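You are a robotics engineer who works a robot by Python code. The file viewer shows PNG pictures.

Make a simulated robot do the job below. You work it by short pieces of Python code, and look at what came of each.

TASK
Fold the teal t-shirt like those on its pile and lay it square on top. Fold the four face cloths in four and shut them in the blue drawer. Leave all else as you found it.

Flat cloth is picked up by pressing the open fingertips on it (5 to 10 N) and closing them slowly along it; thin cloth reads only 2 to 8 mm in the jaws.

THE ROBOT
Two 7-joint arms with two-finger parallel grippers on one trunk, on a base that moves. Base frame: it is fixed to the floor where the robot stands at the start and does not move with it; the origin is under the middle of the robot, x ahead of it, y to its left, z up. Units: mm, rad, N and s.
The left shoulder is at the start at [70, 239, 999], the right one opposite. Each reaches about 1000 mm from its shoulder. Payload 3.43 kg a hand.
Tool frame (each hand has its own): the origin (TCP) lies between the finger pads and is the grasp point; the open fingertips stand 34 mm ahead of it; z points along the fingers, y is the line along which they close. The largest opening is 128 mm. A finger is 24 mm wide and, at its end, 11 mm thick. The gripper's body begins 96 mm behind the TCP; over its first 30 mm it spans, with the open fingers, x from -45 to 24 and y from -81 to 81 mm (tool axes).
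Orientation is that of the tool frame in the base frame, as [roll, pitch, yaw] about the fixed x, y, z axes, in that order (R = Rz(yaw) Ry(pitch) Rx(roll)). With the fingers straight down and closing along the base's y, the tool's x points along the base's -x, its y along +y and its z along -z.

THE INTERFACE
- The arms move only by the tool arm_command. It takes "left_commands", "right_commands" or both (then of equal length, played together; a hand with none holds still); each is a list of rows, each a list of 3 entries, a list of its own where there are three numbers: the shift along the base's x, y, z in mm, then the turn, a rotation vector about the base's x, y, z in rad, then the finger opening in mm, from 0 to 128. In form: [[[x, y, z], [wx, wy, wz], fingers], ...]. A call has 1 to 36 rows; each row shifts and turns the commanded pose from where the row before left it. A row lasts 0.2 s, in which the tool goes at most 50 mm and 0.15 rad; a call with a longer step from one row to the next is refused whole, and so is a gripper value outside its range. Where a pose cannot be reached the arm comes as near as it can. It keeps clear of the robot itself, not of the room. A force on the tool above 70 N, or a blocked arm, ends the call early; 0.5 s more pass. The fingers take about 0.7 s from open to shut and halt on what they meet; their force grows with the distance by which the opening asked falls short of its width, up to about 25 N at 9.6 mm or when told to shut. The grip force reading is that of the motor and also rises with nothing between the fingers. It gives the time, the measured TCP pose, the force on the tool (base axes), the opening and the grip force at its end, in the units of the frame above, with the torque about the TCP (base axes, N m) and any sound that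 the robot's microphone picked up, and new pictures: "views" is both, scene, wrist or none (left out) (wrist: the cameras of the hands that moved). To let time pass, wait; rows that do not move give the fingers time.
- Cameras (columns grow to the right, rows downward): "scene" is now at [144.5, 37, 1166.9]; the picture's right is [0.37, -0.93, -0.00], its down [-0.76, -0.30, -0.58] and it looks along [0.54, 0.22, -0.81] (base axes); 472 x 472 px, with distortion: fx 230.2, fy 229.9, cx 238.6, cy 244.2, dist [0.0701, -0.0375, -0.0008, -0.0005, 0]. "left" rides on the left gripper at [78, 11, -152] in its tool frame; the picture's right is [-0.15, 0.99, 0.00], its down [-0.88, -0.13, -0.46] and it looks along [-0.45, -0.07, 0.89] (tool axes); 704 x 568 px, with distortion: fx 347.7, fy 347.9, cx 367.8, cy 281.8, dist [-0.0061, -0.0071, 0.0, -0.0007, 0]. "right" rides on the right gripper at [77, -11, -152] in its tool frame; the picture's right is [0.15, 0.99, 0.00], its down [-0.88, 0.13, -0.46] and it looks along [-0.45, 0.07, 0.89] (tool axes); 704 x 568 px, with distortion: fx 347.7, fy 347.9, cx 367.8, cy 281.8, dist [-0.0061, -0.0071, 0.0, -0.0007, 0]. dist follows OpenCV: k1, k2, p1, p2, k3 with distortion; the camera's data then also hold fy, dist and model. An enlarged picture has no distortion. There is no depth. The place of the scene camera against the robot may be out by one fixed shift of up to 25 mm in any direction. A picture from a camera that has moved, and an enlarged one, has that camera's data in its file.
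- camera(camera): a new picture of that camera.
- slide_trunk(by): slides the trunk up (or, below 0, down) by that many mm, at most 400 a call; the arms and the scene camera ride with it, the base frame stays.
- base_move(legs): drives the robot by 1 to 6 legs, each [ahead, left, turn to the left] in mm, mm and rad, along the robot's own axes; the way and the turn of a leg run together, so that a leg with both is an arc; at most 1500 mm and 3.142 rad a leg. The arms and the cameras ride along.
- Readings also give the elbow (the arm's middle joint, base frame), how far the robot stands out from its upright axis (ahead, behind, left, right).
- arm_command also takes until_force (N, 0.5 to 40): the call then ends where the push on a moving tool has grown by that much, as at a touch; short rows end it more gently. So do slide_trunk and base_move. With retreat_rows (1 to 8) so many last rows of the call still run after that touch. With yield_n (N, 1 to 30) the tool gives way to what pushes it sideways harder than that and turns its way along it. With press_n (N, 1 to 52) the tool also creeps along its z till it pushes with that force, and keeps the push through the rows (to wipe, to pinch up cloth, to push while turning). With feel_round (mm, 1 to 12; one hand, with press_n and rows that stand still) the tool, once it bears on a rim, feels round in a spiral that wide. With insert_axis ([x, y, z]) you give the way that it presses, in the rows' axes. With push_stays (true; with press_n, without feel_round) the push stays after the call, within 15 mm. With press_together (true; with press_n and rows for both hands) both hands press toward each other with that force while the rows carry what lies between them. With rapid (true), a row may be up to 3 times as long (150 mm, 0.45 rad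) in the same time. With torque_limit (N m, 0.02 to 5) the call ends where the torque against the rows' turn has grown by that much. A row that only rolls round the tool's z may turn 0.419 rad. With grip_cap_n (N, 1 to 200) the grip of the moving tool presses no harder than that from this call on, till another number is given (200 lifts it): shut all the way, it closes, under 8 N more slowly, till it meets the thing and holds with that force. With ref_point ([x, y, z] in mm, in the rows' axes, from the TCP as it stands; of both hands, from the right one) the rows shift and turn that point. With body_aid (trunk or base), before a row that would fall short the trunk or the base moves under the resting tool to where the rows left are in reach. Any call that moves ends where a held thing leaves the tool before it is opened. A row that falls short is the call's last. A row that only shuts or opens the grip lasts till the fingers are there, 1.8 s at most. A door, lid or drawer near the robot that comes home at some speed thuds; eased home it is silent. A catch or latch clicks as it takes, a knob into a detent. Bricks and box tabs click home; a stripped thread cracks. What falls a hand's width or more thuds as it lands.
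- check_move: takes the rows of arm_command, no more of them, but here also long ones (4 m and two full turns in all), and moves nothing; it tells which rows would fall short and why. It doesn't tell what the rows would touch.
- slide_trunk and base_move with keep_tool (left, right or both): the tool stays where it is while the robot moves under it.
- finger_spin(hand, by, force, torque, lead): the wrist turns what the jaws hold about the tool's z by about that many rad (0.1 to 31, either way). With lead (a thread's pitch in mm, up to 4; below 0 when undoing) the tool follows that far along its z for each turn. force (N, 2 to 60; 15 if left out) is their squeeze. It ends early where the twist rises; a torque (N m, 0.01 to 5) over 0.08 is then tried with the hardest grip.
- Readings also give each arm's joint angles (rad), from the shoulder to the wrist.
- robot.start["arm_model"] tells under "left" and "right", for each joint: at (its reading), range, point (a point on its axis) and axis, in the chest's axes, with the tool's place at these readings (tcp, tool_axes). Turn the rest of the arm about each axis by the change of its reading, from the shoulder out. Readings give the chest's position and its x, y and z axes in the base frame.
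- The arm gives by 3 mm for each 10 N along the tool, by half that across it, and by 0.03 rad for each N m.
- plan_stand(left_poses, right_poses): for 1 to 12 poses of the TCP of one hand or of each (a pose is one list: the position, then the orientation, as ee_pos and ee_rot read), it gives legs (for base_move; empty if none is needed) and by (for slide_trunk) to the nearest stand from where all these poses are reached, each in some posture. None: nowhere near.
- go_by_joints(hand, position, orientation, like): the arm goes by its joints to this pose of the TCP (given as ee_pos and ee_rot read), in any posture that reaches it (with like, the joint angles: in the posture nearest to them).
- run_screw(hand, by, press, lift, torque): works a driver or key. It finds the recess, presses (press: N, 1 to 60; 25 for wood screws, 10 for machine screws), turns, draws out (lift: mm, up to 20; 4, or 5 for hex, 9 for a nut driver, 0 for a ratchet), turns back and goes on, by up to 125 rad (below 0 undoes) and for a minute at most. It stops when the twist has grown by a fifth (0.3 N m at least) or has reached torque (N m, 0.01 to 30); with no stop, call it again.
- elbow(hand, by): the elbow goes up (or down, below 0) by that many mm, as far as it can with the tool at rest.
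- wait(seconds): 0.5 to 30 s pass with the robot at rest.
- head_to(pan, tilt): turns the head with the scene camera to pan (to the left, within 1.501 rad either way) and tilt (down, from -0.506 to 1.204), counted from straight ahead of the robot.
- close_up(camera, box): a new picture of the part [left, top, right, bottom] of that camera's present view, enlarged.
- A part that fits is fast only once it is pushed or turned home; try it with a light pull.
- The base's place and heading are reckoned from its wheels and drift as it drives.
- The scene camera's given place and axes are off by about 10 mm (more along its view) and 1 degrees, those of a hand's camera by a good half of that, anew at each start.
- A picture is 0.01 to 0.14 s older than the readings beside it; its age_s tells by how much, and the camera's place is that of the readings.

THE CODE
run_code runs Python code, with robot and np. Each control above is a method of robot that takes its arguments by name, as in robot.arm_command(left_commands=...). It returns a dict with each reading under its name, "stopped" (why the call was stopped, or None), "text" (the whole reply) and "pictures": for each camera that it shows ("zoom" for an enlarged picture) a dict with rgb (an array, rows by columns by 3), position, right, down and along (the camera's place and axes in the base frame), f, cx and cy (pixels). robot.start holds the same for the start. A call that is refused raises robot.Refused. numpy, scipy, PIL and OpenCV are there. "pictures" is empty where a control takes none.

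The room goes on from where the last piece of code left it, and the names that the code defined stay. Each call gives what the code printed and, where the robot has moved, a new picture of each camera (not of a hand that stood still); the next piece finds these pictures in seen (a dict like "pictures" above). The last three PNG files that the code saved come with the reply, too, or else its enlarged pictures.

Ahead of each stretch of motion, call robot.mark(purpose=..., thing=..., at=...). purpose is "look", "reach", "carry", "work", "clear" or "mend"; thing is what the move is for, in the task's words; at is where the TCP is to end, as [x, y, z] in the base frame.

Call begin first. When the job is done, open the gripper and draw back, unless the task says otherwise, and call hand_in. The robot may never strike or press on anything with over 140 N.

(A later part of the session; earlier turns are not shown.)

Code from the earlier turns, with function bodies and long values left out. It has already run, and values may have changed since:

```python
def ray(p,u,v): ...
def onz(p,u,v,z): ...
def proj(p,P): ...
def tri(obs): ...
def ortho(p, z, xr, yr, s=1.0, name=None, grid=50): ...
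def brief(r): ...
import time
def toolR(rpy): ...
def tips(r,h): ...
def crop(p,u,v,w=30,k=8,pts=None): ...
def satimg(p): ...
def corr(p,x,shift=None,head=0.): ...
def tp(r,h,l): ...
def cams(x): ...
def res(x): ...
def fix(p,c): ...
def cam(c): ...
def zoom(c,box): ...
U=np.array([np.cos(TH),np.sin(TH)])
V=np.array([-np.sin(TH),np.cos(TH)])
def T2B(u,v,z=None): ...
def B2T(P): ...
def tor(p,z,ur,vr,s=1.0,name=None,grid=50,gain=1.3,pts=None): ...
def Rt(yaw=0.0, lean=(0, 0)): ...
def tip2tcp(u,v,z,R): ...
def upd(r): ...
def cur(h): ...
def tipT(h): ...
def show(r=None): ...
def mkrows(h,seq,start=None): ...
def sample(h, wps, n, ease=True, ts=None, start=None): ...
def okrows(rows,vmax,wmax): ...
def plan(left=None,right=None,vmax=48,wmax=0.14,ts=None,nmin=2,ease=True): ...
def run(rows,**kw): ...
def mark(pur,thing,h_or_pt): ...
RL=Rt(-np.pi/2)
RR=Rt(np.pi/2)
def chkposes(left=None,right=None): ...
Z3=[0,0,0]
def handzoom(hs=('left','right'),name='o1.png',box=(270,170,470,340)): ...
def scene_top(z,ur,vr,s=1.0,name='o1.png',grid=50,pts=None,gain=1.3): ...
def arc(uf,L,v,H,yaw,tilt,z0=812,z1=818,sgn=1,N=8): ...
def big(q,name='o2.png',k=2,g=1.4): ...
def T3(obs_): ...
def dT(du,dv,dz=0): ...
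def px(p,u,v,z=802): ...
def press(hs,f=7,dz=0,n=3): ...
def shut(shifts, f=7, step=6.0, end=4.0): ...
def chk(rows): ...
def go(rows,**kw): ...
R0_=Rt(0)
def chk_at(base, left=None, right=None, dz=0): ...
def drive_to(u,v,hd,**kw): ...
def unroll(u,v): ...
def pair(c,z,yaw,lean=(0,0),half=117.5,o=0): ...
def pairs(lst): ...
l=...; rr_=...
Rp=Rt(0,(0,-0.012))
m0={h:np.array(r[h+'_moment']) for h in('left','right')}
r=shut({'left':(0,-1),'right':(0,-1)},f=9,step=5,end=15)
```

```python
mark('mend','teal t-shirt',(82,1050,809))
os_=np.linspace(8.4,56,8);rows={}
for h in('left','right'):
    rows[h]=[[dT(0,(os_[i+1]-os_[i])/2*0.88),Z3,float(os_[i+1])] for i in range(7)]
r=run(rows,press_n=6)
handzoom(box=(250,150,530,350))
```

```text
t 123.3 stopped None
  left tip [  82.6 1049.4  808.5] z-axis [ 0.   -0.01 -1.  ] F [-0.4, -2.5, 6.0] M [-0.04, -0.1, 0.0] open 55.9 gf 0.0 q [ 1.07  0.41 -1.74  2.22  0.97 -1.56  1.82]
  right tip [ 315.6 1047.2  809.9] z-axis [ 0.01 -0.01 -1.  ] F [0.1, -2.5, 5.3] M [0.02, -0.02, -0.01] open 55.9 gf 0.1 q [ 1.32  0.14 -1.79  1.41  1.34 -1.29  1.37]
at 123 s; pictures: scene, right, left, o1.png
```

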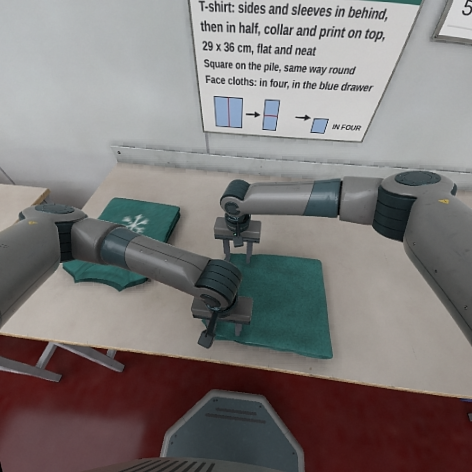

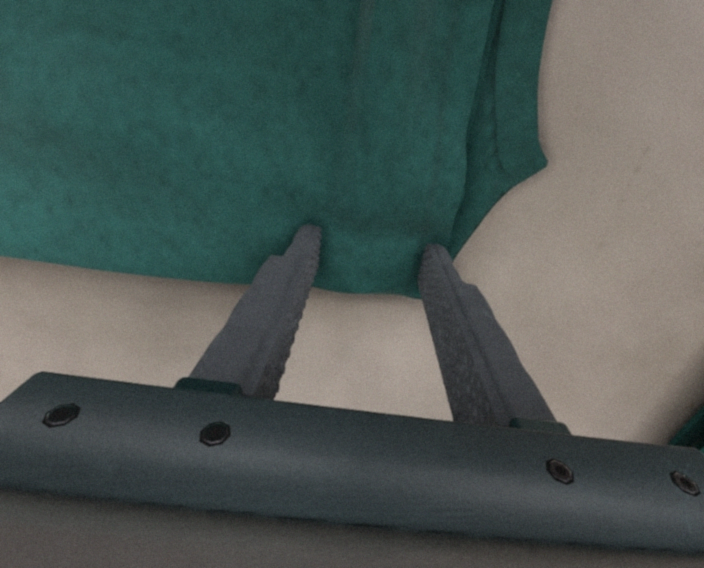

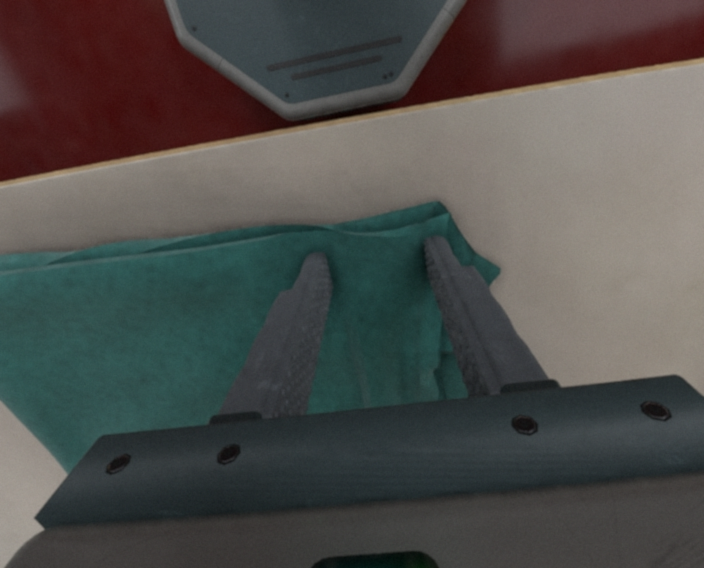

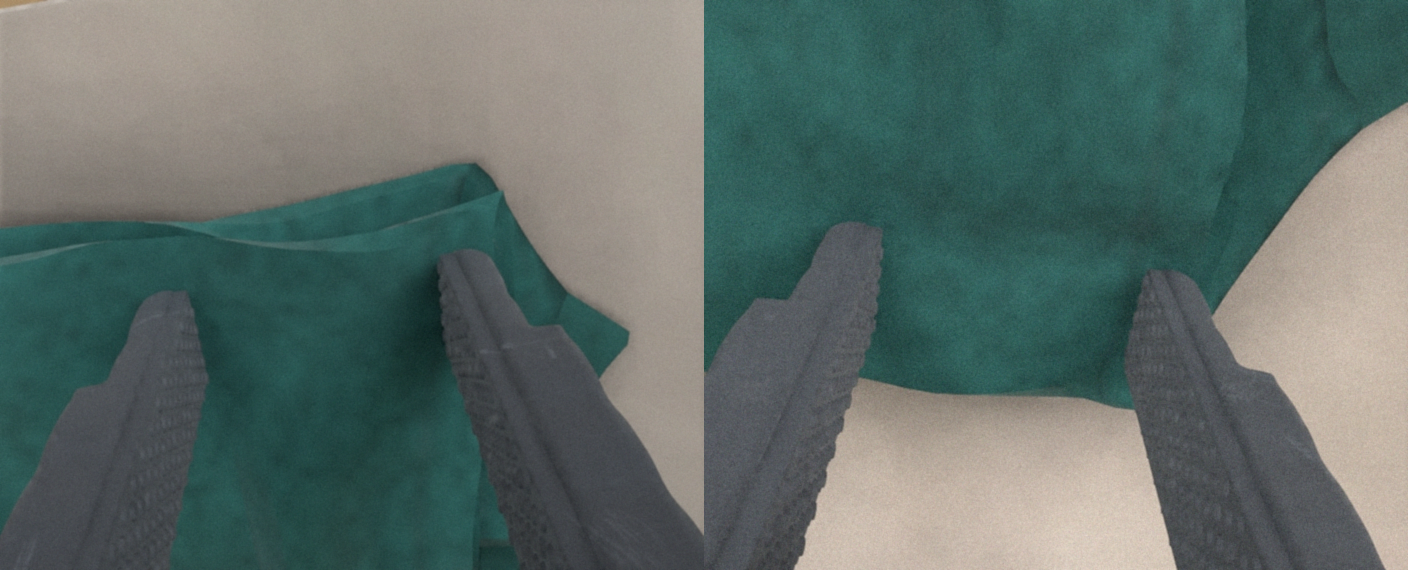

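```python
Rpi=lambda lean=(0,0): Rt(np.pi,lean)
for b in [(-470,930,0.03),(-520,930,0.03)]:
    chk_at(b,left=[((-60,1060,900),Rt(-np.pi/2,(0.7,0)),80),((-70,1060,815),Rt(-np.pi/2,(1.3,0)),80),((-8,1060,808),Rt(-np.pi/2,(1.3,0)),0),((60,1060,950),Rt(-np.pi/2,(0.6,0)),0),((120,1060,1100),RL,0),((30,1020,1130),Rt(-np.pi/4),0),((-40,930,1130),Rt(-0.3),0)],
     right=[((-60,800,900),Rt(np.pi/2,(0.7,0)),80),((-70,800,815),Rt(np.pi/2,(1.3,0)),80),((-8,800,808),Rt(np.pi/2,(1.3,0)),0),((60,800,950),Rt(np.pi/2,(0.6,0)),0),((120,800,1100),RR,0),((210,840,1130),Rt(3*np.pi/4),0),((208,853,1130),Rt(np.pi-0.3),0)])
def laypath(t):
    return ([((224,1200,1130),Rt(-0.5),0),((224,1295,1100),R0_,0),((224,1430,1000),Rt(0,(0,-t/2)),0),((224,1551,860),Rt(0,(0,-t)),0),((224,1600,890),Rt(0,(0,-t)),30)],
     [((400,1100,1130),Rt(np.pi-1),0),((484,1290,1100),Rpi(),0),((484,1425,1000),Rpi((0,-t/2)),0),((484,1545,860),Rpi((0,-t)),0),((484,1594,890),Rpi((0,-t)),30)])
for b in [(-280,1450,0.5),(-260,1440,0.7),(-230,1400,0.6),(-310,1520,0.5)]:
    for t in (0.5,0.9):
        print(t,end=' ');chk_at(b,*laypath(t))
```

```text
(-470, 930, 0.03) 0 left hand would fall short: row 1, 2, 3, 4 (row 1: joint 4 at its end (1 is at the shoulder); short by 24.0 mm and 0.349 rad; another posture of the arm reaches the last pose; with body_aid the robot looks for a place from which the rows are in reach)
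right hand would fall short: row 1, 2, 3, 4 (row 1: joint 4 at its end (1 is at the shoulder); short by 39.0 mm and 0.209 rad; another posture of the arm reaches the last pose; with body_aid the robot looks for a place from which the rows are in reach)
(-520, 930, 0.03) 0 right hand would fall short: row 1 (row 1: joint 4 at its end (1 is at the shoulder); short by 10.0 mm and 0.052 rad; another posture of the arm reaches the last pose; with body_aid the robot looks for a place from which the rows are in reach)
0.5 (-280, 1450, 0.5) 0 left hand would fall short: row 1, 2, 3 (row 1: joint 2 at its end (1 is at the shoulder); short by 218.0 mm and 0.332 rad; the last pose is in reach with the trunk moved by -300.0 mm; with body_aid the robot looks for a place from which the rows are in reach)
0.9 (-280, 1450, 0.5) 0 left hand would fall short: row 1, 2, 3 (row 1: joint 2 at its end (1 is at the shoulder); short by 218.0 mm and 0.332 rad; the last pose is in reach with the trunk moved by -300.0 mm; with body_aid the robot looks for a place from which the rows are in reach)
right hand would fall short: row 4, 5 (row 4: the arm is stretched; short by 37.0 mm and 0.087 rad; no clear posture reaches the last pose from here; it does with the base 100.0 mm ahead and 0.0 to the left and the trunk moved by -150.0; it does with the tool turned by [0.262, -0.349, 0.297] rad about the base axes; with body_aid the robot looks for a place from which the rows are in reach)
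0.5 (-260, 1440, 0.7) 0 left hand would fall short: row 1, 2, 3 (row 1: joint 2 at its end (1 is at the shoulder); short by 290.0 mm and 0.524 rad; the last pose is in reach with the trunk moved by 150.0 mm; with body_aid the robot looks for a place from which the rows are in reach)
0.9 (-260, 1440, 0.7) 0 left hand would fall short: row 1, 2, 3 (row 1: joint 2 at its end (1 is at the shoulder); short by 290.0 mm and 0.524 rad; the last pose is in reach with the trunk moved by -350.0 mm; with body_aid the robot looks for a place from which the rows are in reach)
right hand would fall short: row 5 (row 5: the arm is stretched; short by 4.0 mm and 0.0 rad; the last pose is in reach with the trunk moved by -50.0 mm; with body_aid the robot looks for a place from which the rows are in reach)
0.5 (-230, 1400, 0.6) 0 left hand would fall short: row 1, 2, 3 (row 1: joint 2 at its end (1 is at the shoulder); short by 200.0 mm and 0.367 rad; the last pose is in reach with the trunk moved by -250.0 mm; with body_aid the robot looks for a place from which the rows are in reach)
0.9 (-230, 1400, 0.6) 0 left hand would fall short: row 1, 2, 3 (row 1: joint 2 at its end (1 is at the shoulder); short by 200.0 mm and 0.367 rad; the last pose is in reach with the trunk moved by -250.0 mm; with body_aid the robot looks for a place from which the rows are in reach)
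right hand would fall short: row 4, 5 (row 4: the arm is stretched; short by 9.0 mm and 0.017 rad; the last pose is in reach with the trunk moved by -150.0 mm; with body_aid the robot looks for a place from which the rows are in reach)
0.5 (-310, 1520, 0.5) 0 left hand would fall short: row 1, 2, 3 (row 1: joint 2 at its end (1 is at the shoulder); short by 297.0 mm and 0.436 rad; the last pose is in reach with the trunk moved by -350.0 mm; with body_aid the robot looks for a place from which the rows are in reach)
0.9 (-310, 1520, 0.5) 0 left hand would fall short: row 1, 2, 3 (row 1: joint 2 at its end (1 is at the shoulder); short by 297.0 mm and 0.436 rad; the last pose is in reach with the trunk moved by -350.0 mm; with body_aid the robot looks for a place from which the rows are in reach)
right hand would fall short: row 4, 5 (row 4: the arm is stretched; short by 21.0 mm and 0.052 rad; the last pose is in reach with the trunk moved by -200.0 mm; with body_aid the robot looks for a place from which the rows are in reach)
at 123 s; pictures: scene
```

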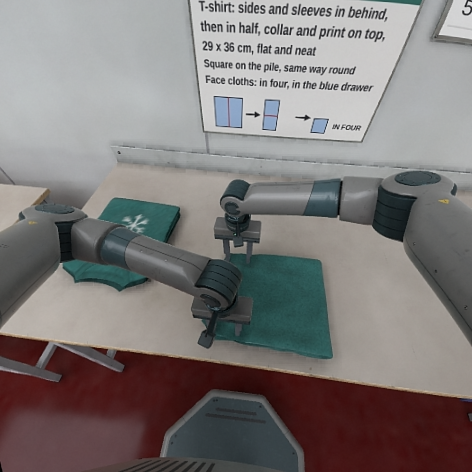

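```python
import io,contextlib,re
def q_at(b,l,r_,dz=0):
    s=io.StringIO()
    with contextlib.redirect_stdout(s): ok=chk_at(b,l,r_,dz)
    return ok,re.findall(r'(left|right) hand would fall short: row ([\d, ]+) \(row \d+: ([^;(]*)[^;]*; short by ([\d.]+)',s.getvalue())
def laypath(t):
    return ([((224,1295,1100),R0_,0),((224,1430,1000),Rt(0,(0,-t/2)),0),((224,1551,860),Rt(0,(0,-t)),0),((224,1590,890),Rt(0,(0,-t)),30)],
     [((484,1290,1100),Rpi(),0),((484,1425,1000),Rpi((0,-t/2)),0),((484,1545,860),Rpi((0,-t)),0),((484,1584,890),Rpi((0,-t)),30)])
t0=time.time()
for u in (-250,-190):
  for v in (1200,1280,1360):
    for h in (0.3,0.5,0.75):
        l,r_=laypath(0.6)
        r_=[((300,v-100,1100),Rt(np.pi/2+h),0)]+r_;l=[((224,1295,1100),R0_,0)]+l
        print((u,v,h),q_at((u,v,h),l,r_))
print(time.time()-t0)
```

```text
(-250, 1200, 0.3) (False, [('right', '3, 4, 5', 'the arm is stretched', '17.0')])
(-250, 1200, 0.5) (False, [('right', '4, 5', 'the arm is stretched', '147.0')])
(-250, 1200, 0.75) (False, [('right', '4, 5', 'the arm is stretched', '74.0')])
(-250, 1280, 0.3) (False, [('right', '4, 5', 'the arm is stretched', '143.0')])
(-250, 1280, 0.5) (False, [('right', '4, 5', 'the arm is stretched', '79.0')])
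(-250, 1280, 0.75) (False, [('left', '1, 2', 'joint 2 at its end ', '36.0'), ('right', '4, 5', 'the arm is stretched', '13.0')])
(-250, 1360, 0.3) (False, [('right', '4, 5', 'the arm is stretched', '77.0')])
(-250, 1360, 0.5) (False, [('right', '4, 5', 'the arm is stretched', '19.0')])
(-250, 1360, 0.75) (False, [('left', '1, 2, 3', 'joint 2 at its end ', '126.0')])
(-190, 1200, 0.3) (False, [('right', '4, 5', 'joint 2 at its end ', '155.0')])
(-190, 1200, 0.5) (False, [('right', '4, 5', 'the arm is stretched', '98.0')])
(-190, 1200, 0.75) (False, [('left', '1', 'the arm would meet the other arm', '19.0'), ('right', '1, 2, 4, 5', 'joint 4 at its end ', '183.0')])
(-190, 1280, 0.3) (False, [('right', '4, 5', 'joint 2 at its end ', '86.0')])
(-190, 1280, 0.5) (False, [('right', '4, 5', 'the arm is stretched', '34.0')])
(-190, 1280, 0.75) (False, [('left', '1, 2', 'the arm would meet the other arm', '55.0'), ('right', '1, 2', 'joint 4 at its end ', '183.0')])
(-190, 1360, 0.3) (False, [('right', '4, 5', 'joint 2 at its end ', '24.0')])
(-190, 1360, 0.5) (True, [])
(-190, 1360, 0.75) (False, [('left', '1, 2, 3', 'joint 2 at its end ', '104.0'), ('right', '1, 2', 'joint 4 at its end ', '183.0')])
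14.651499509811401
at 123 s; pictures: scene
```

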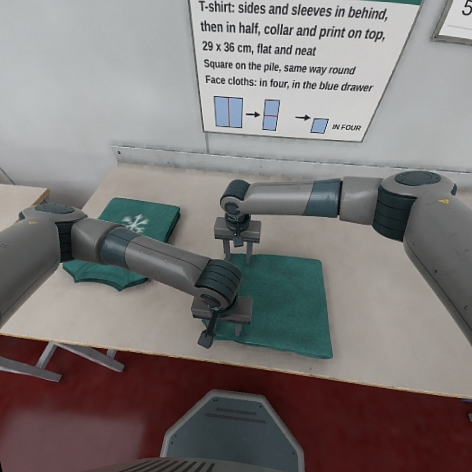

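```python
mark('reach','teal t-shirt',(140,1040,809))
r=go(plan(left=[((86,1049,836),R0_,56),((115,1045,845),R0_,56),((140,1042,838),R0_,56),((140,1042,818),R0_,56)],
 right=[((316,1035,842),R0_,56),((290,880,860),R0_,56),((150,828,845),R0_,56),((140,826,818),R0_,56)],vmax=42,ts=[0.7,2,3.3,4]))
r=press(['left','right'],f=7,dz=5)
mark('work','teal t-shirt',(48,1042,809))
sl=[[dT(-11,0),Z3,56]]*4
r=run({'left':sl,'right':sl},press_n=7)
q=scene_top(812,(-60,400),(700,1250),1.8,grid=20)
```

```text
rows 18 every row is in reach
t 128.3 stopped None
  left tip [ 139.7 1043.8  816.2] z-axis [ 0.  0. -1.] F [-0.3, -0.7, 0.6] M [0.11, -0.06, 0.0] open 55.9 gf 0.0 q [ 1.12  0.39 -1.69  2.08  1.06 -1.53  1.68]
  right tip [140.  827.5 815.3] z-axis [-0. -0. -1.] F [0.5, -0.1, 0.5] M [-0.04, 0.07, 0.0] open 56.1 gf 0.6 q [ 1.28  0.72 -1.9   2.23  1.06 -1.31  1.65]
t 129.7 stopped None
  left tip [ 139.3 1044.   808.4] z-axis [-0. -0. -1.] F [-0.1, -0.8, 5.1] M [-0.06, -0.05, 0.03] open 55.9 gf 0.0 q [ 1.12  0.4  -1.71  2.07  1.05 -1.51  1.68]
  right tip [139.6 827.4 809.6] z-axis [-0. -0. -1.] F [0.4, -0.9, 5.7] M [-0.15, 0.05, 0.01] open 56.1 gf 0.3 q [ 1.26  0.72 -1.9   2.22  1.05 -1.31  1.65]
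t 131.1 stopped None
  left tip [  97.6 1043.4  808.1] z-axis [ 0. -0. -1.] F [1.6, 0.5, 5.0] M [-0.16, -0.12, 0.04] open 55.9 gf 0.1 q [ 1.08  0.39 -1.73  2.17  1.   -1.56  1.78]
  right tip [ 98.  828.  808.9] z-axis [ 0. -0. -1.] F [2.8, 0.6, 6.9] M [-0.11, 0.01, -0.01] open 55.9 gf 0.0 q [ 1.22  0.73 -1.92  2.33  0.96 -1.36  1.75]
at 131 s; pictures: scene, right, left, o1.png
```

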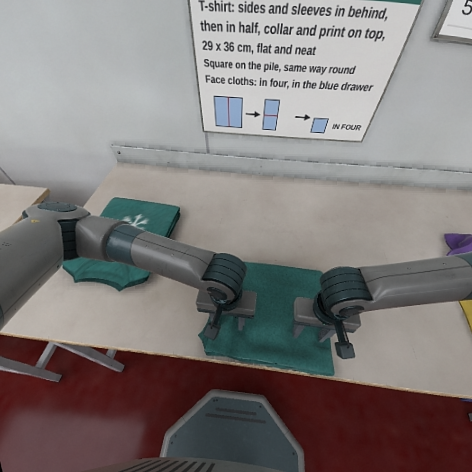

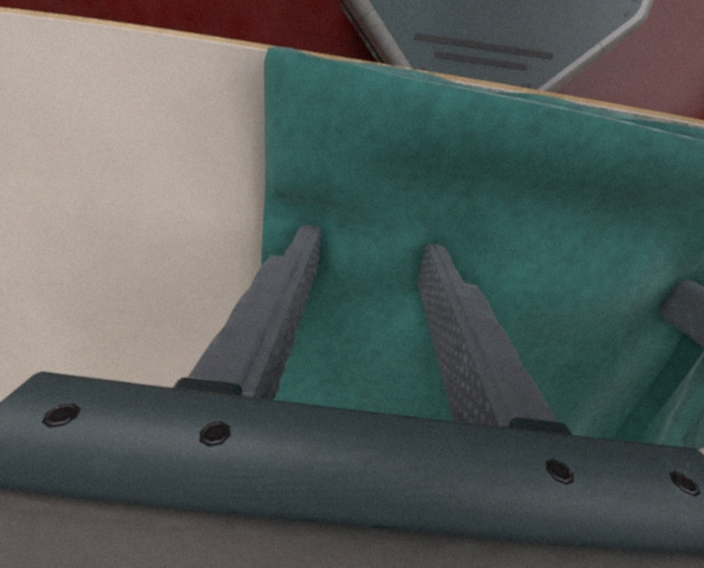

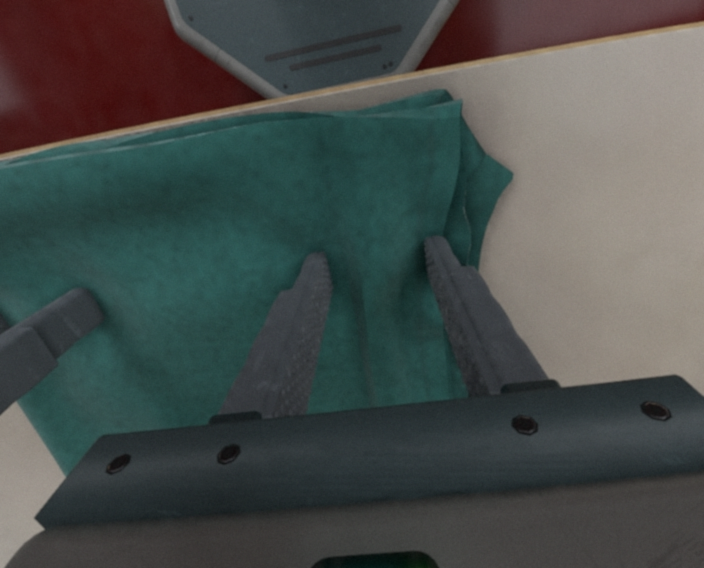

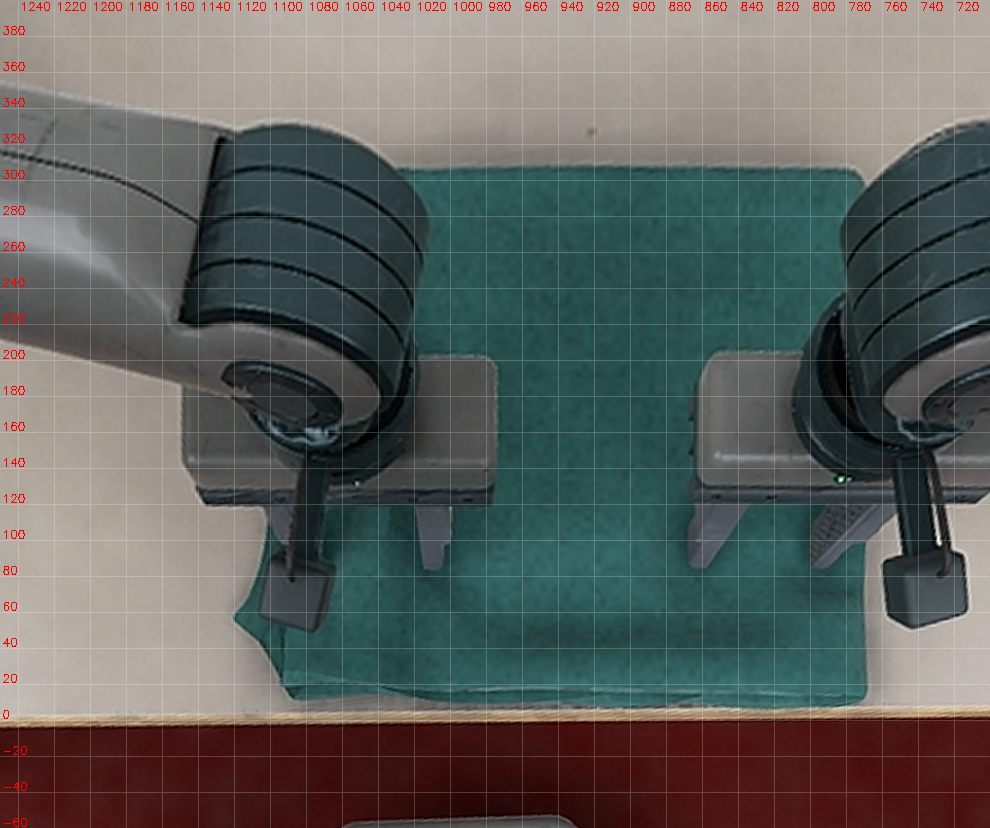

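```python
sl=[[dT(-11,0),Z3,56]]*5
r=run({'left':sl,'right':sl},press_n=7)
mark('reach','teal t-shirt',(-80,1050,860))
r=go(plan(left=[((43,1043,835),R0_,60),((60,1075,900),Rt(-0.5),70)],right=[((43,828,835),R0_,60),((60,810,900),Rt(0.5),70)],vmax=40,ts=[0.3,1]))
q=scene_top(812,(-100,320),(700,1250),1.8,grid=20)
```

```text
t 132.6 stopped None
  left tip [  42.4 1043.3  807.6] z-axis [-0. -0. -1.] F [3.0, 0.6, 7.7] M [-0.16, 0.04, 0.06] open 55.9 gf 0.1 q [ 1.02  0.37 -1.76  2.29  0.93 -1.63  1.91]
  right tip [ 42.8 827.4 808.8] z-axis [ 0. -0. -1.] F [3.1, 0.7, 7.4] M [-0.14, 0.07, 0.01] open 55.9 gf 0.0 q [ 1.14  0.72 -1.94  2.45  0.85 -1.44  1.88]
rows 7 right hand would fall short: row 4, 5, 6 (row 4: joint 4 at its end (1 is at the shoulder); short by 9.0 mm and 0.07 rad; the last pose is in reach with the trunk moved by 50.0 mm; with body_aid the robot looks for a place from which the rows are in reach)
Traceback (most recent call last):
  File "code55", line 5, in <module>
    r=go(plan(left=[((43,1043,835),R0_,60),((60,1075,900),Rt(-0.5),70)],right=[((43,828,835),R0_,60),((60,810,900),Rt(0.5),70)],vmax=40,ts=[0.3,1]))
  File "code31", line 16, in go
    assert chk(rows),'not in reach'
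           ~~~^^^^^^
AssertionError: not in reach
at 133 s; pictures: scene, right, left
```

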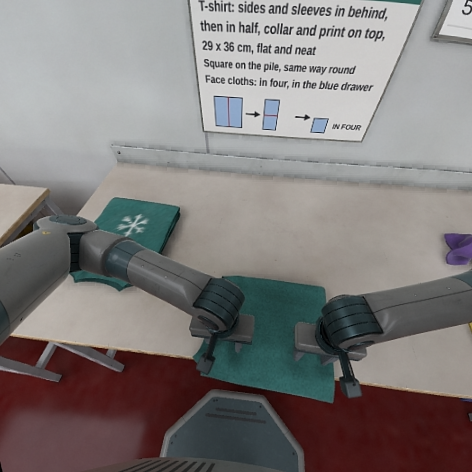

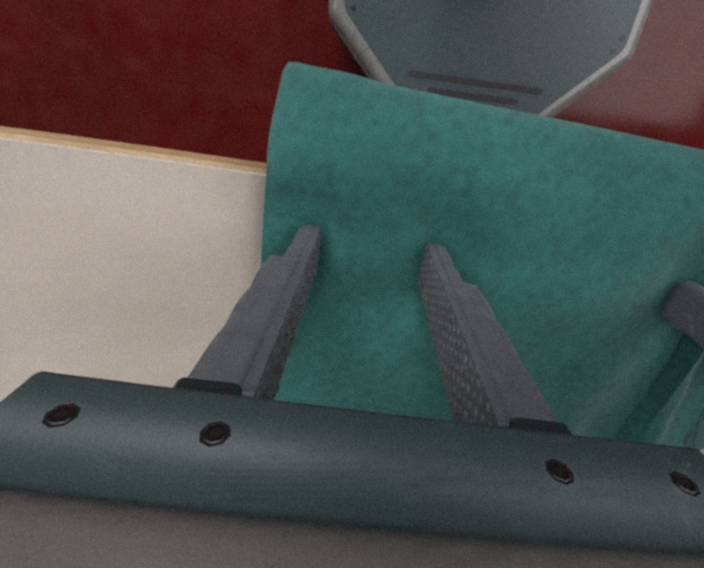

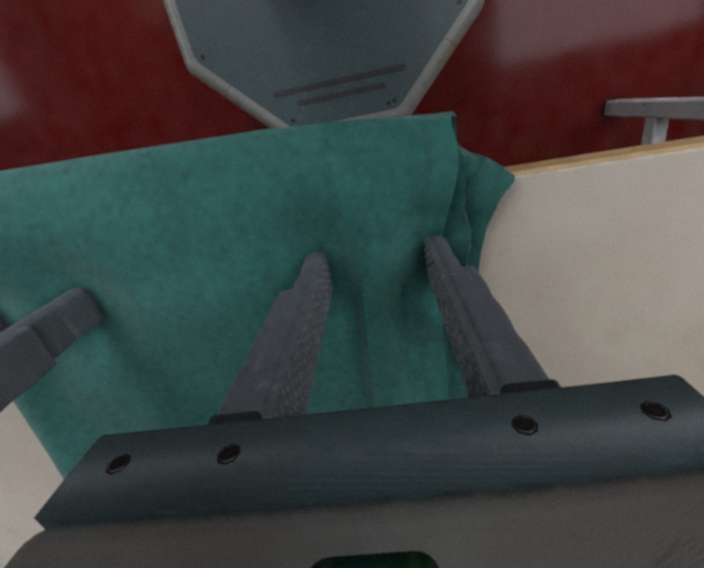

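```python
r=go(plan(left=[((45,1043,832),R0_,60),((170,1070,885),Rt(-0.7),76)],right=[((45,828,832),R0_,60),((170,815,885),Rt(0.7),76)],vmax=40,ts=[0.22,1]))
r=drive_to(-545,940,0.02)
q=scene_top(805,(-100,320),(700,1250),1.8,grid=20)
big(q,'o2.png',2,1.5)
```

```text
rows 8 every row is in reach
t 135.4 stopped None
  left tip [ 168.6 1070.4  883.1] z-axis [-0.  0. -1.] F [0.2, -0.7, 0.5] M [0.12, 0.04, -0.01] open 75.8 gf 0.1 q [ 1.32  0.46 -1.71  2.12  1.25 -1.49  0.96]
  right tip [168.  814.9 882.9] z-axis [-0.  0. -1.] F [-0.2, 0.0, 0.0] M [-0.02, -0.06, -0.02] open 75.8 gf 0.0 q [ 1.48  0.76 -1.93  2.26  1.24 -1.29  0.89]
t 138.1 stopped None
  left tip [ -90.2 1019.1  882.4] z-axis [-0.    0.01 -1.  ] F [-0.3, -0.4, 0.2] M [0.07, -0.06, 0.0] open 75.8 gf 0.2 q [ 1.32  0.45 -1.71  2.12  1.24 -1.49  0.96]
  right tip [-93.3 763.3 882.2] z-axis [-0.  0. -1.] F [0.0, -0.1, 0.5] M [0.03, -0.01, -0.01] open 75.8 gf 0.1 q [ 1.48  0.76 -1.93  2.26  1.24 -1.29  0.89]
base [-539.   946.2] 0.016
at 138 s; pictures: scene, right, left, o1.png, o2.png
```

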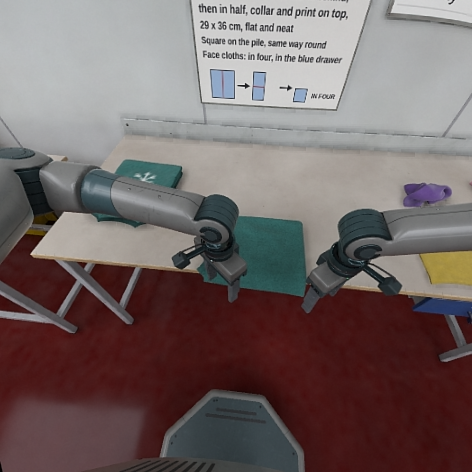

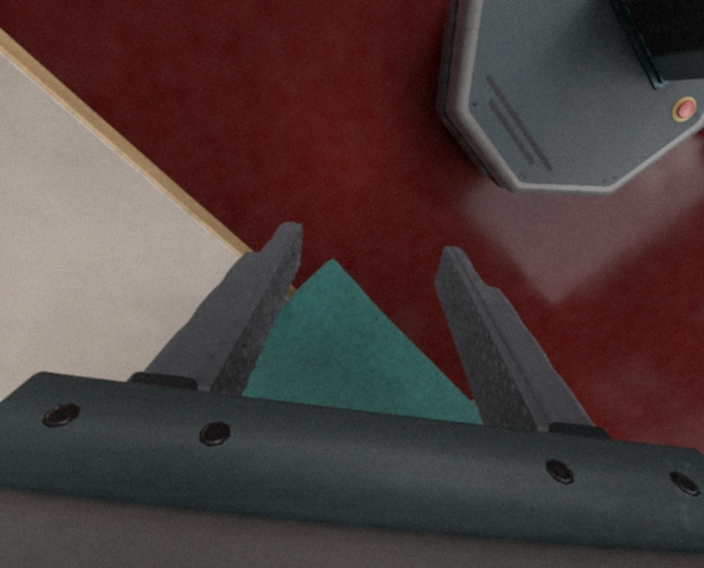

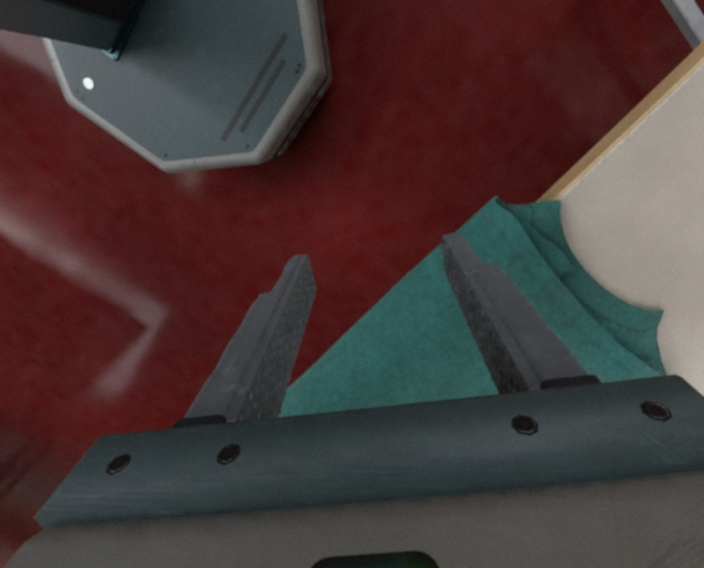

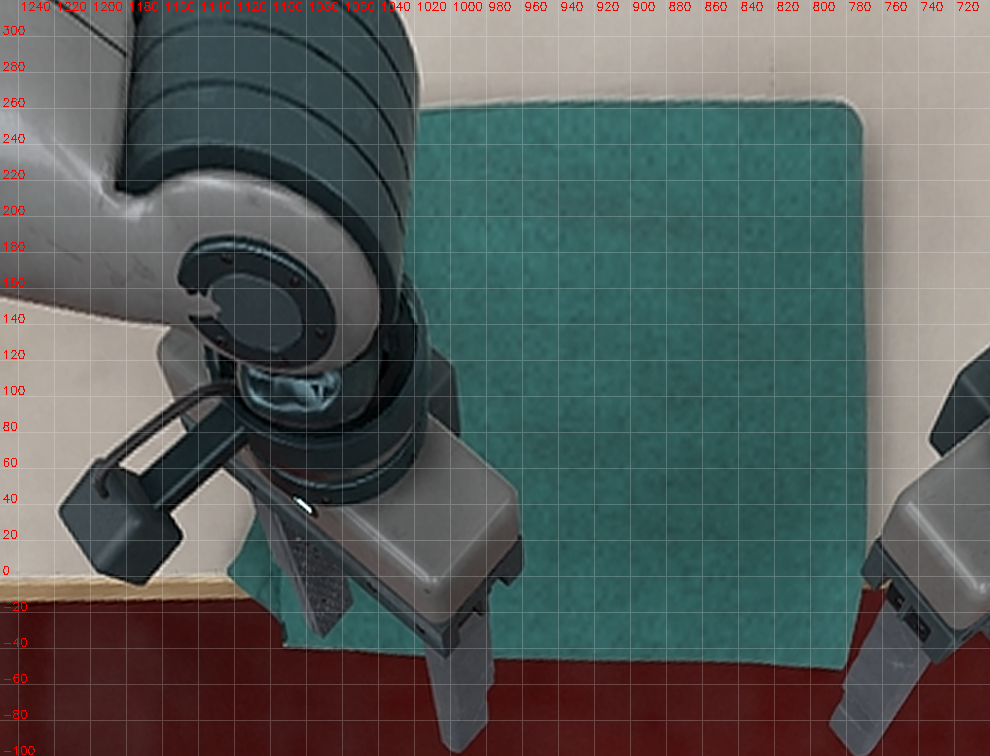

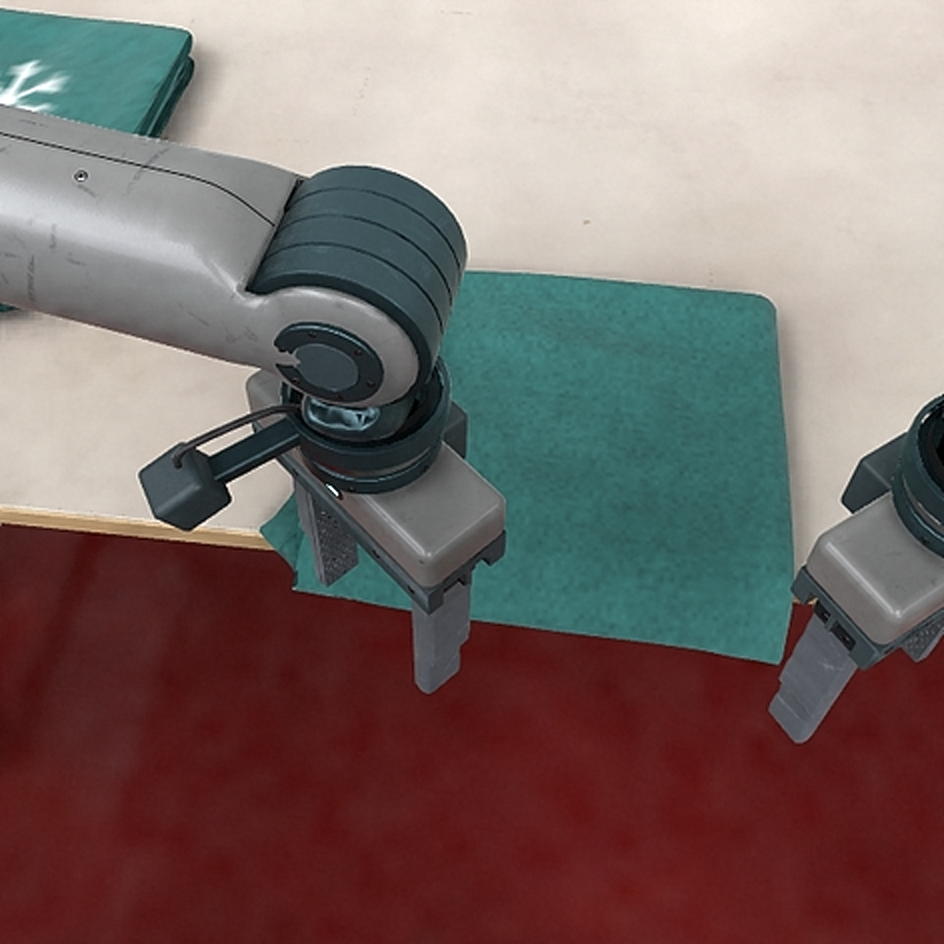

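```python
RLh=Rt(-np.pi/2,(1.42,0));RRh=Rt(np.pi/2,(1.42,0))
mark('reach','teal t-shirt',(-75,1058,795))
rows=plan(left=[((-95,1045,850),Rt(-1.35,(0.6,0)),88),((-75,1058,795),RLh,88)],right=[((-95,795,850),Rt(1.35,(0.6,0)),88),((-75,815,795),RRh,88)],ts=[1,2])
r=go(rows)
a=zoom('left',(200,100,560,400));b=zoom('right',(200,100,560,400));big(a,'o1.png',1.3,1.8);big(b,'o2.png',1.3,1.8)
q=scene_top(795,(-100,320),(700,1250),1.8,grid=20,name='o3.png')
```

```text
rows 16 every row is in reach
t 142.0 stopped None
  left tip [ -75.7 1058.6  795.1] z-axis [ 0.99 -0.   -0.15] F [0.5, 1.7, 3.1] M [-0.15, 0.6, -0.17] open 88.8 gf 0.0 q [ 0.74  0.4  -2.23  1.93 -0.84 -1.95  0.47]
  right tip [-76.  815.5 795.1] z-axis [ 0.99 -0.   -0.15] F [-3.5, -1.2, -1.5] M [-0.03, -0.15, 0.14] open 88.2 gf 0.1 q [ 0.72  0.47 -2.21  1.96 -0.87 -1.96  0.48]
at 142 s; pictures: scene, right, left, o1.png, o2.png, o3.png
```

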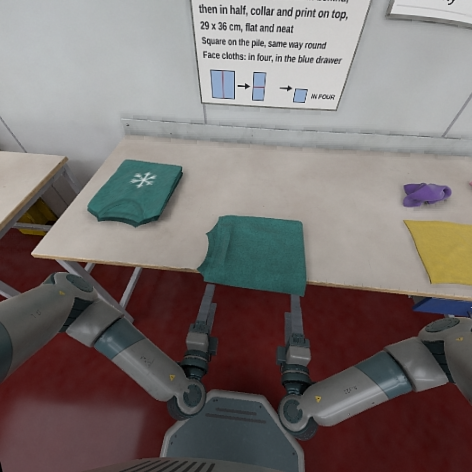

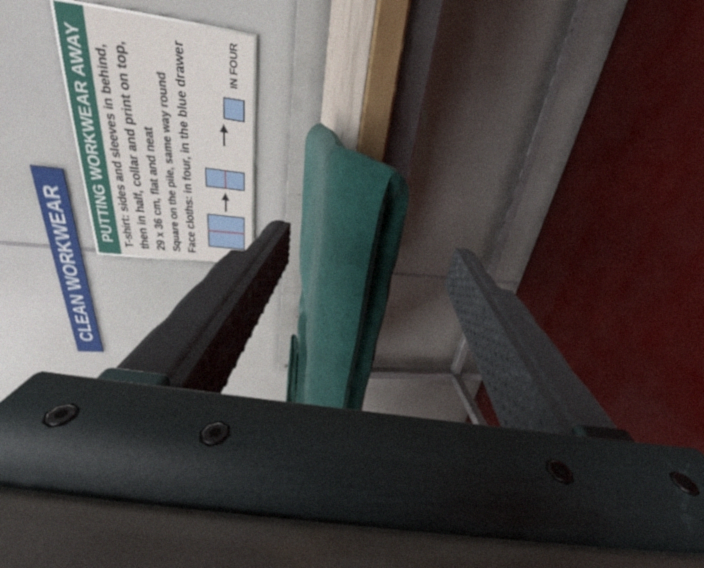

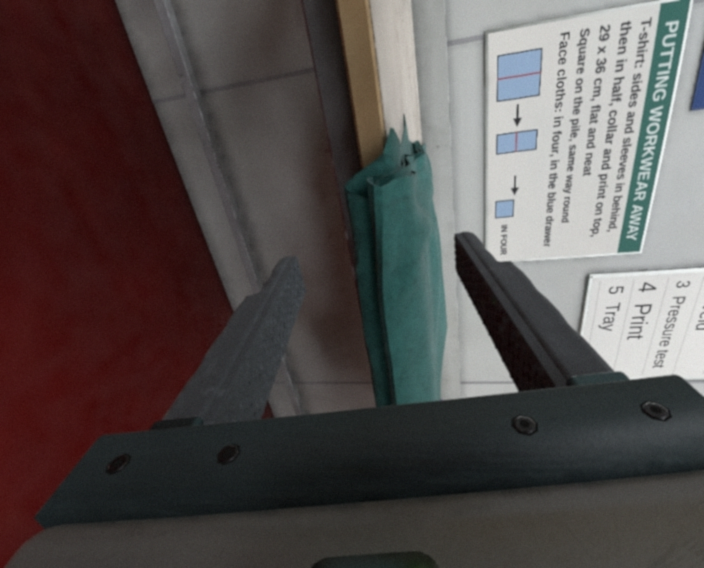

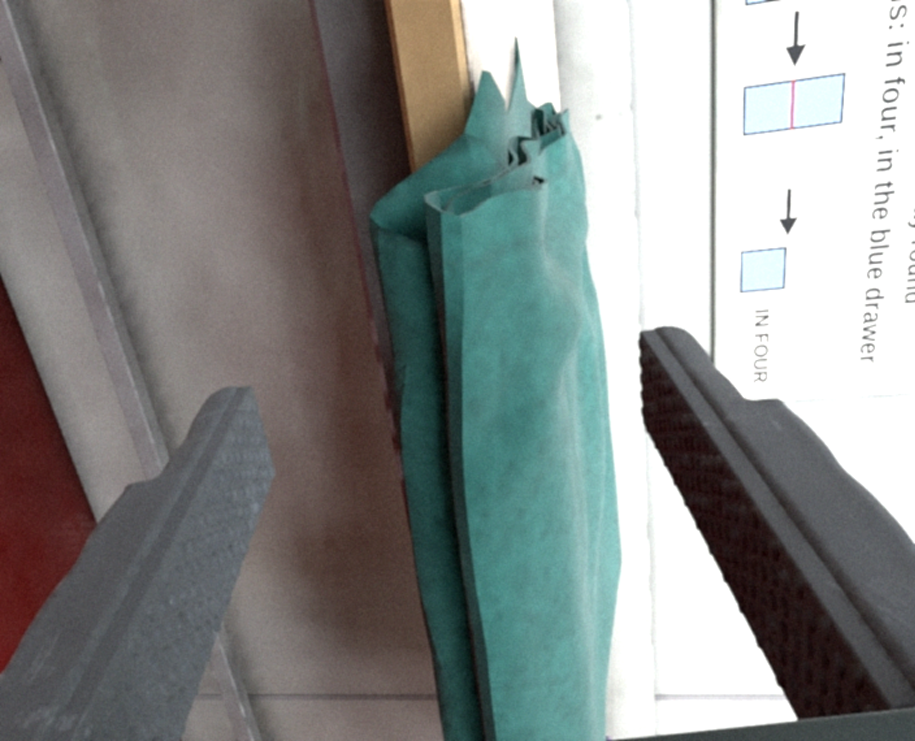

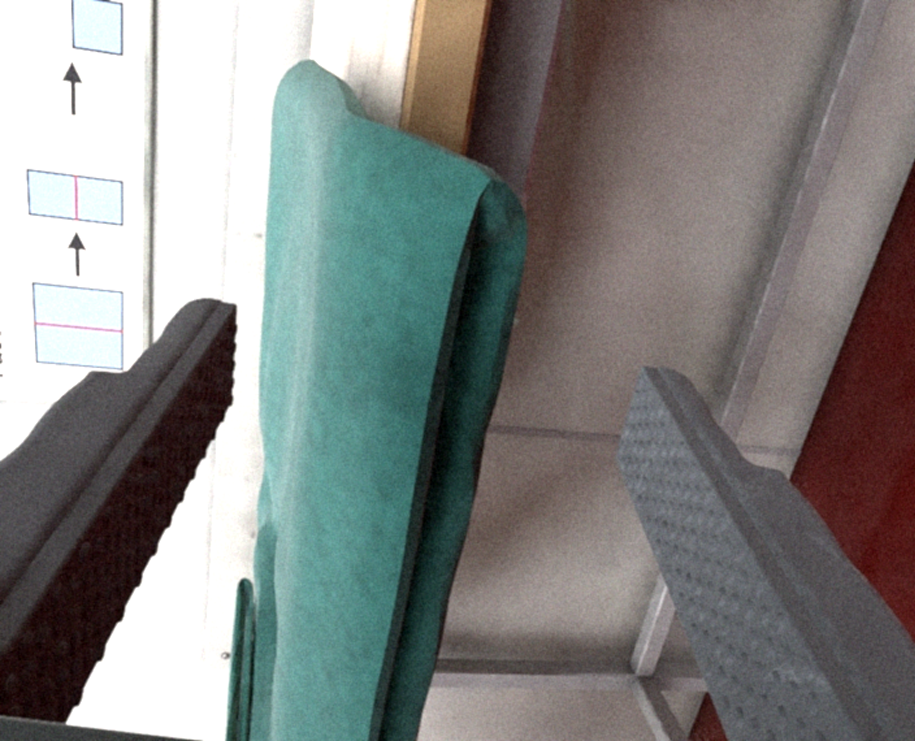

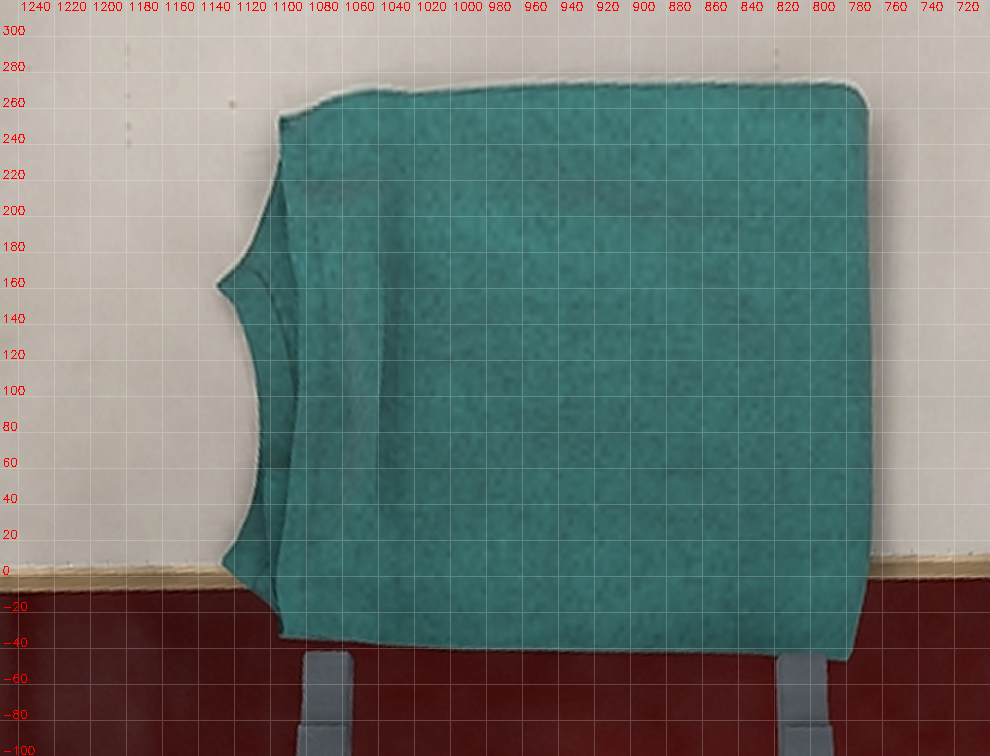

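```python
mark('reach','teal t-shirt',(-7,1058,805))
RLh=Rt(-np.pi/2,(1.4,0));RRh=Rt(np.pi/2,(1.4,0))
rows=plan(left=[((-14,1058,797),RLh,84),((-8,1058,802),RLh,45),((-7,1058,805),RLh,0)],right=[((-13,822,797),RRh,84),((-7,822,802),RRh,45),((-6,822,805),RRh,0)],ts=[1,2,3],vmax=17,ease=False)
for h in rows: rows[h]+=[[Z3,Z3,0]]*2
r=go(rows)
handzoom(box=(250,130,500,330))
```

```text
rows 18 every row is in reach
t 151.5 stopped None
  left tip [  -7.3 1057.7  804.9] z-axis [ 0.99  0.   -0.17] F [0.1, 2.1, 3.6] M [-0.16, 0.51, -0.26] open 7.8 gf 20.5 q [ 0.71  0.48 -1.98  1.89 -0.83 -1.7   0.37]
  right tip [ -5.9 821.5 805.3] z-axis [ 0.99 -0.   -0.17] F [-4.5, -0.9, -1.7] M [-0.01, -0.3, 0.17] open 8.8 gf 19.4 q [ 0.68  0.54 -1.95  1.92 -0.86 -1.71  0.38]
at 152 s; pictures: scene, right, left, o1.png
```

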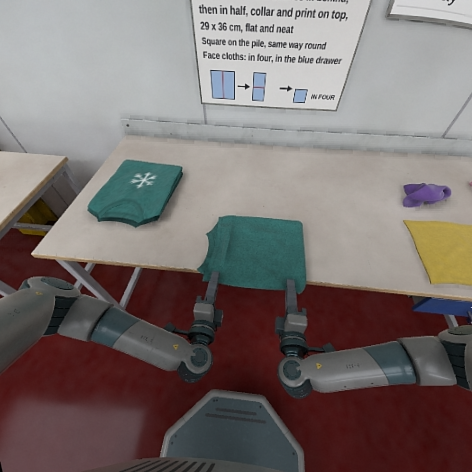

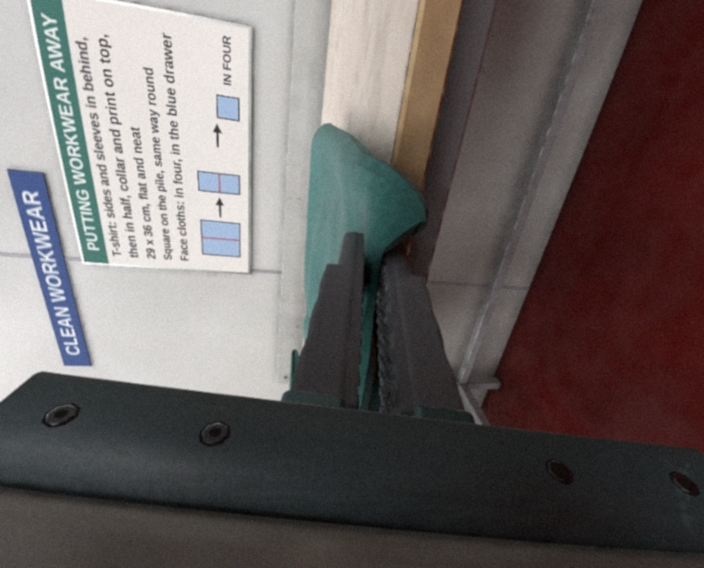

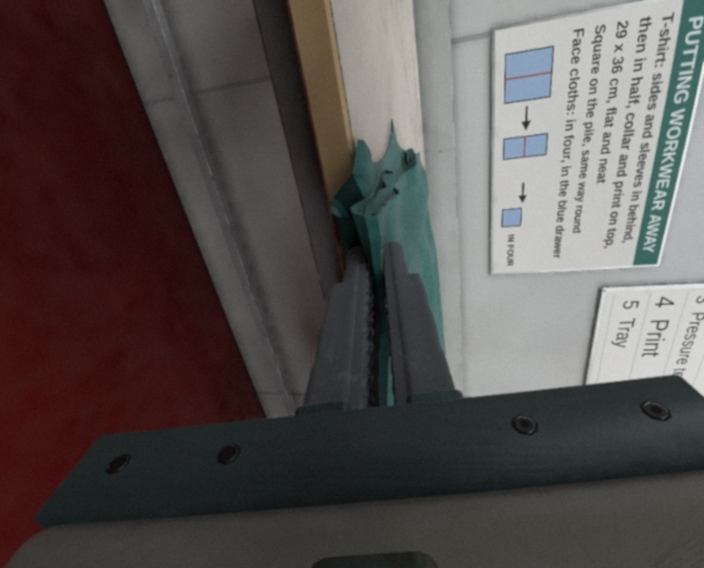

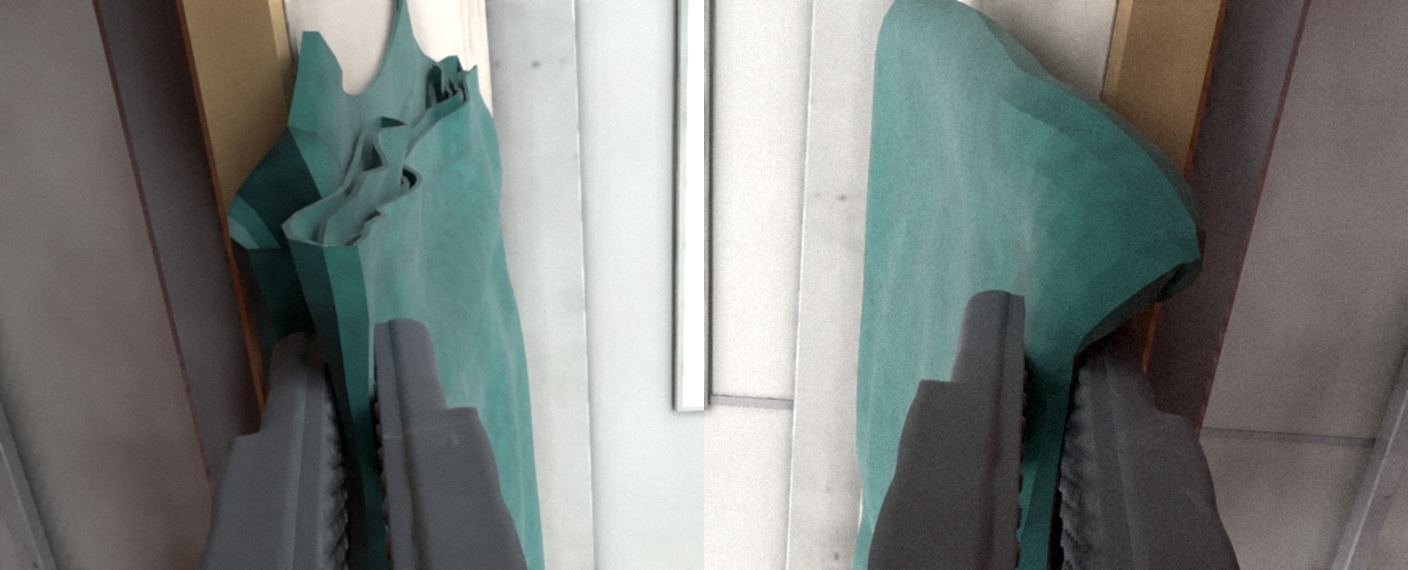

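```python
mark('carry','teal t-shirt',(150,1058,1125))
def both(lst,vl,vr,o=0): return dict(left=[((u,vl,z),Rt(-np.pi/2,(t,0)),o) for u,z,t in lst],right=[((u+1,vr,z),Rt(np.pi/2,(t,0)),o) for u,z,t in lst])
rows=plan(**both([(-4,845,1.2),(55,960,0.65),(135,1070,0.12),(150,1125,0)],1058,822),vmax=42,wmax=0.11)
r=go(rows)
big(zoom('scene',(130,60,380,330)),'o1.png',2,1.6)
```

```text
rows 17 every row is in reach
t 156.1 stopped None
  left tip [ 150.5 1057.7 1124.9] z-axis [ 0.01 -0.   -1.  ] F [0.2, -1.2, -0.6] M [0.17, -0.01, -0.01] open 6.9 gf 18.3 q [ 1.61  0.36 -1.35  1.37  1.55 -1.8  -0.58]
  right tip [ 151.5  821.4 1124.5] z-axis [-0.  0. -1.] F [0.0, 0.5, -0.9] M [-0.02, -0.01, 0.01] open 7.6 gf 16.6 q [ 1.61  0.44 -1.36  1.42  1.57 -1.8  -0.57]
at 157 s; pictures: scene, right, left, o1.png
```

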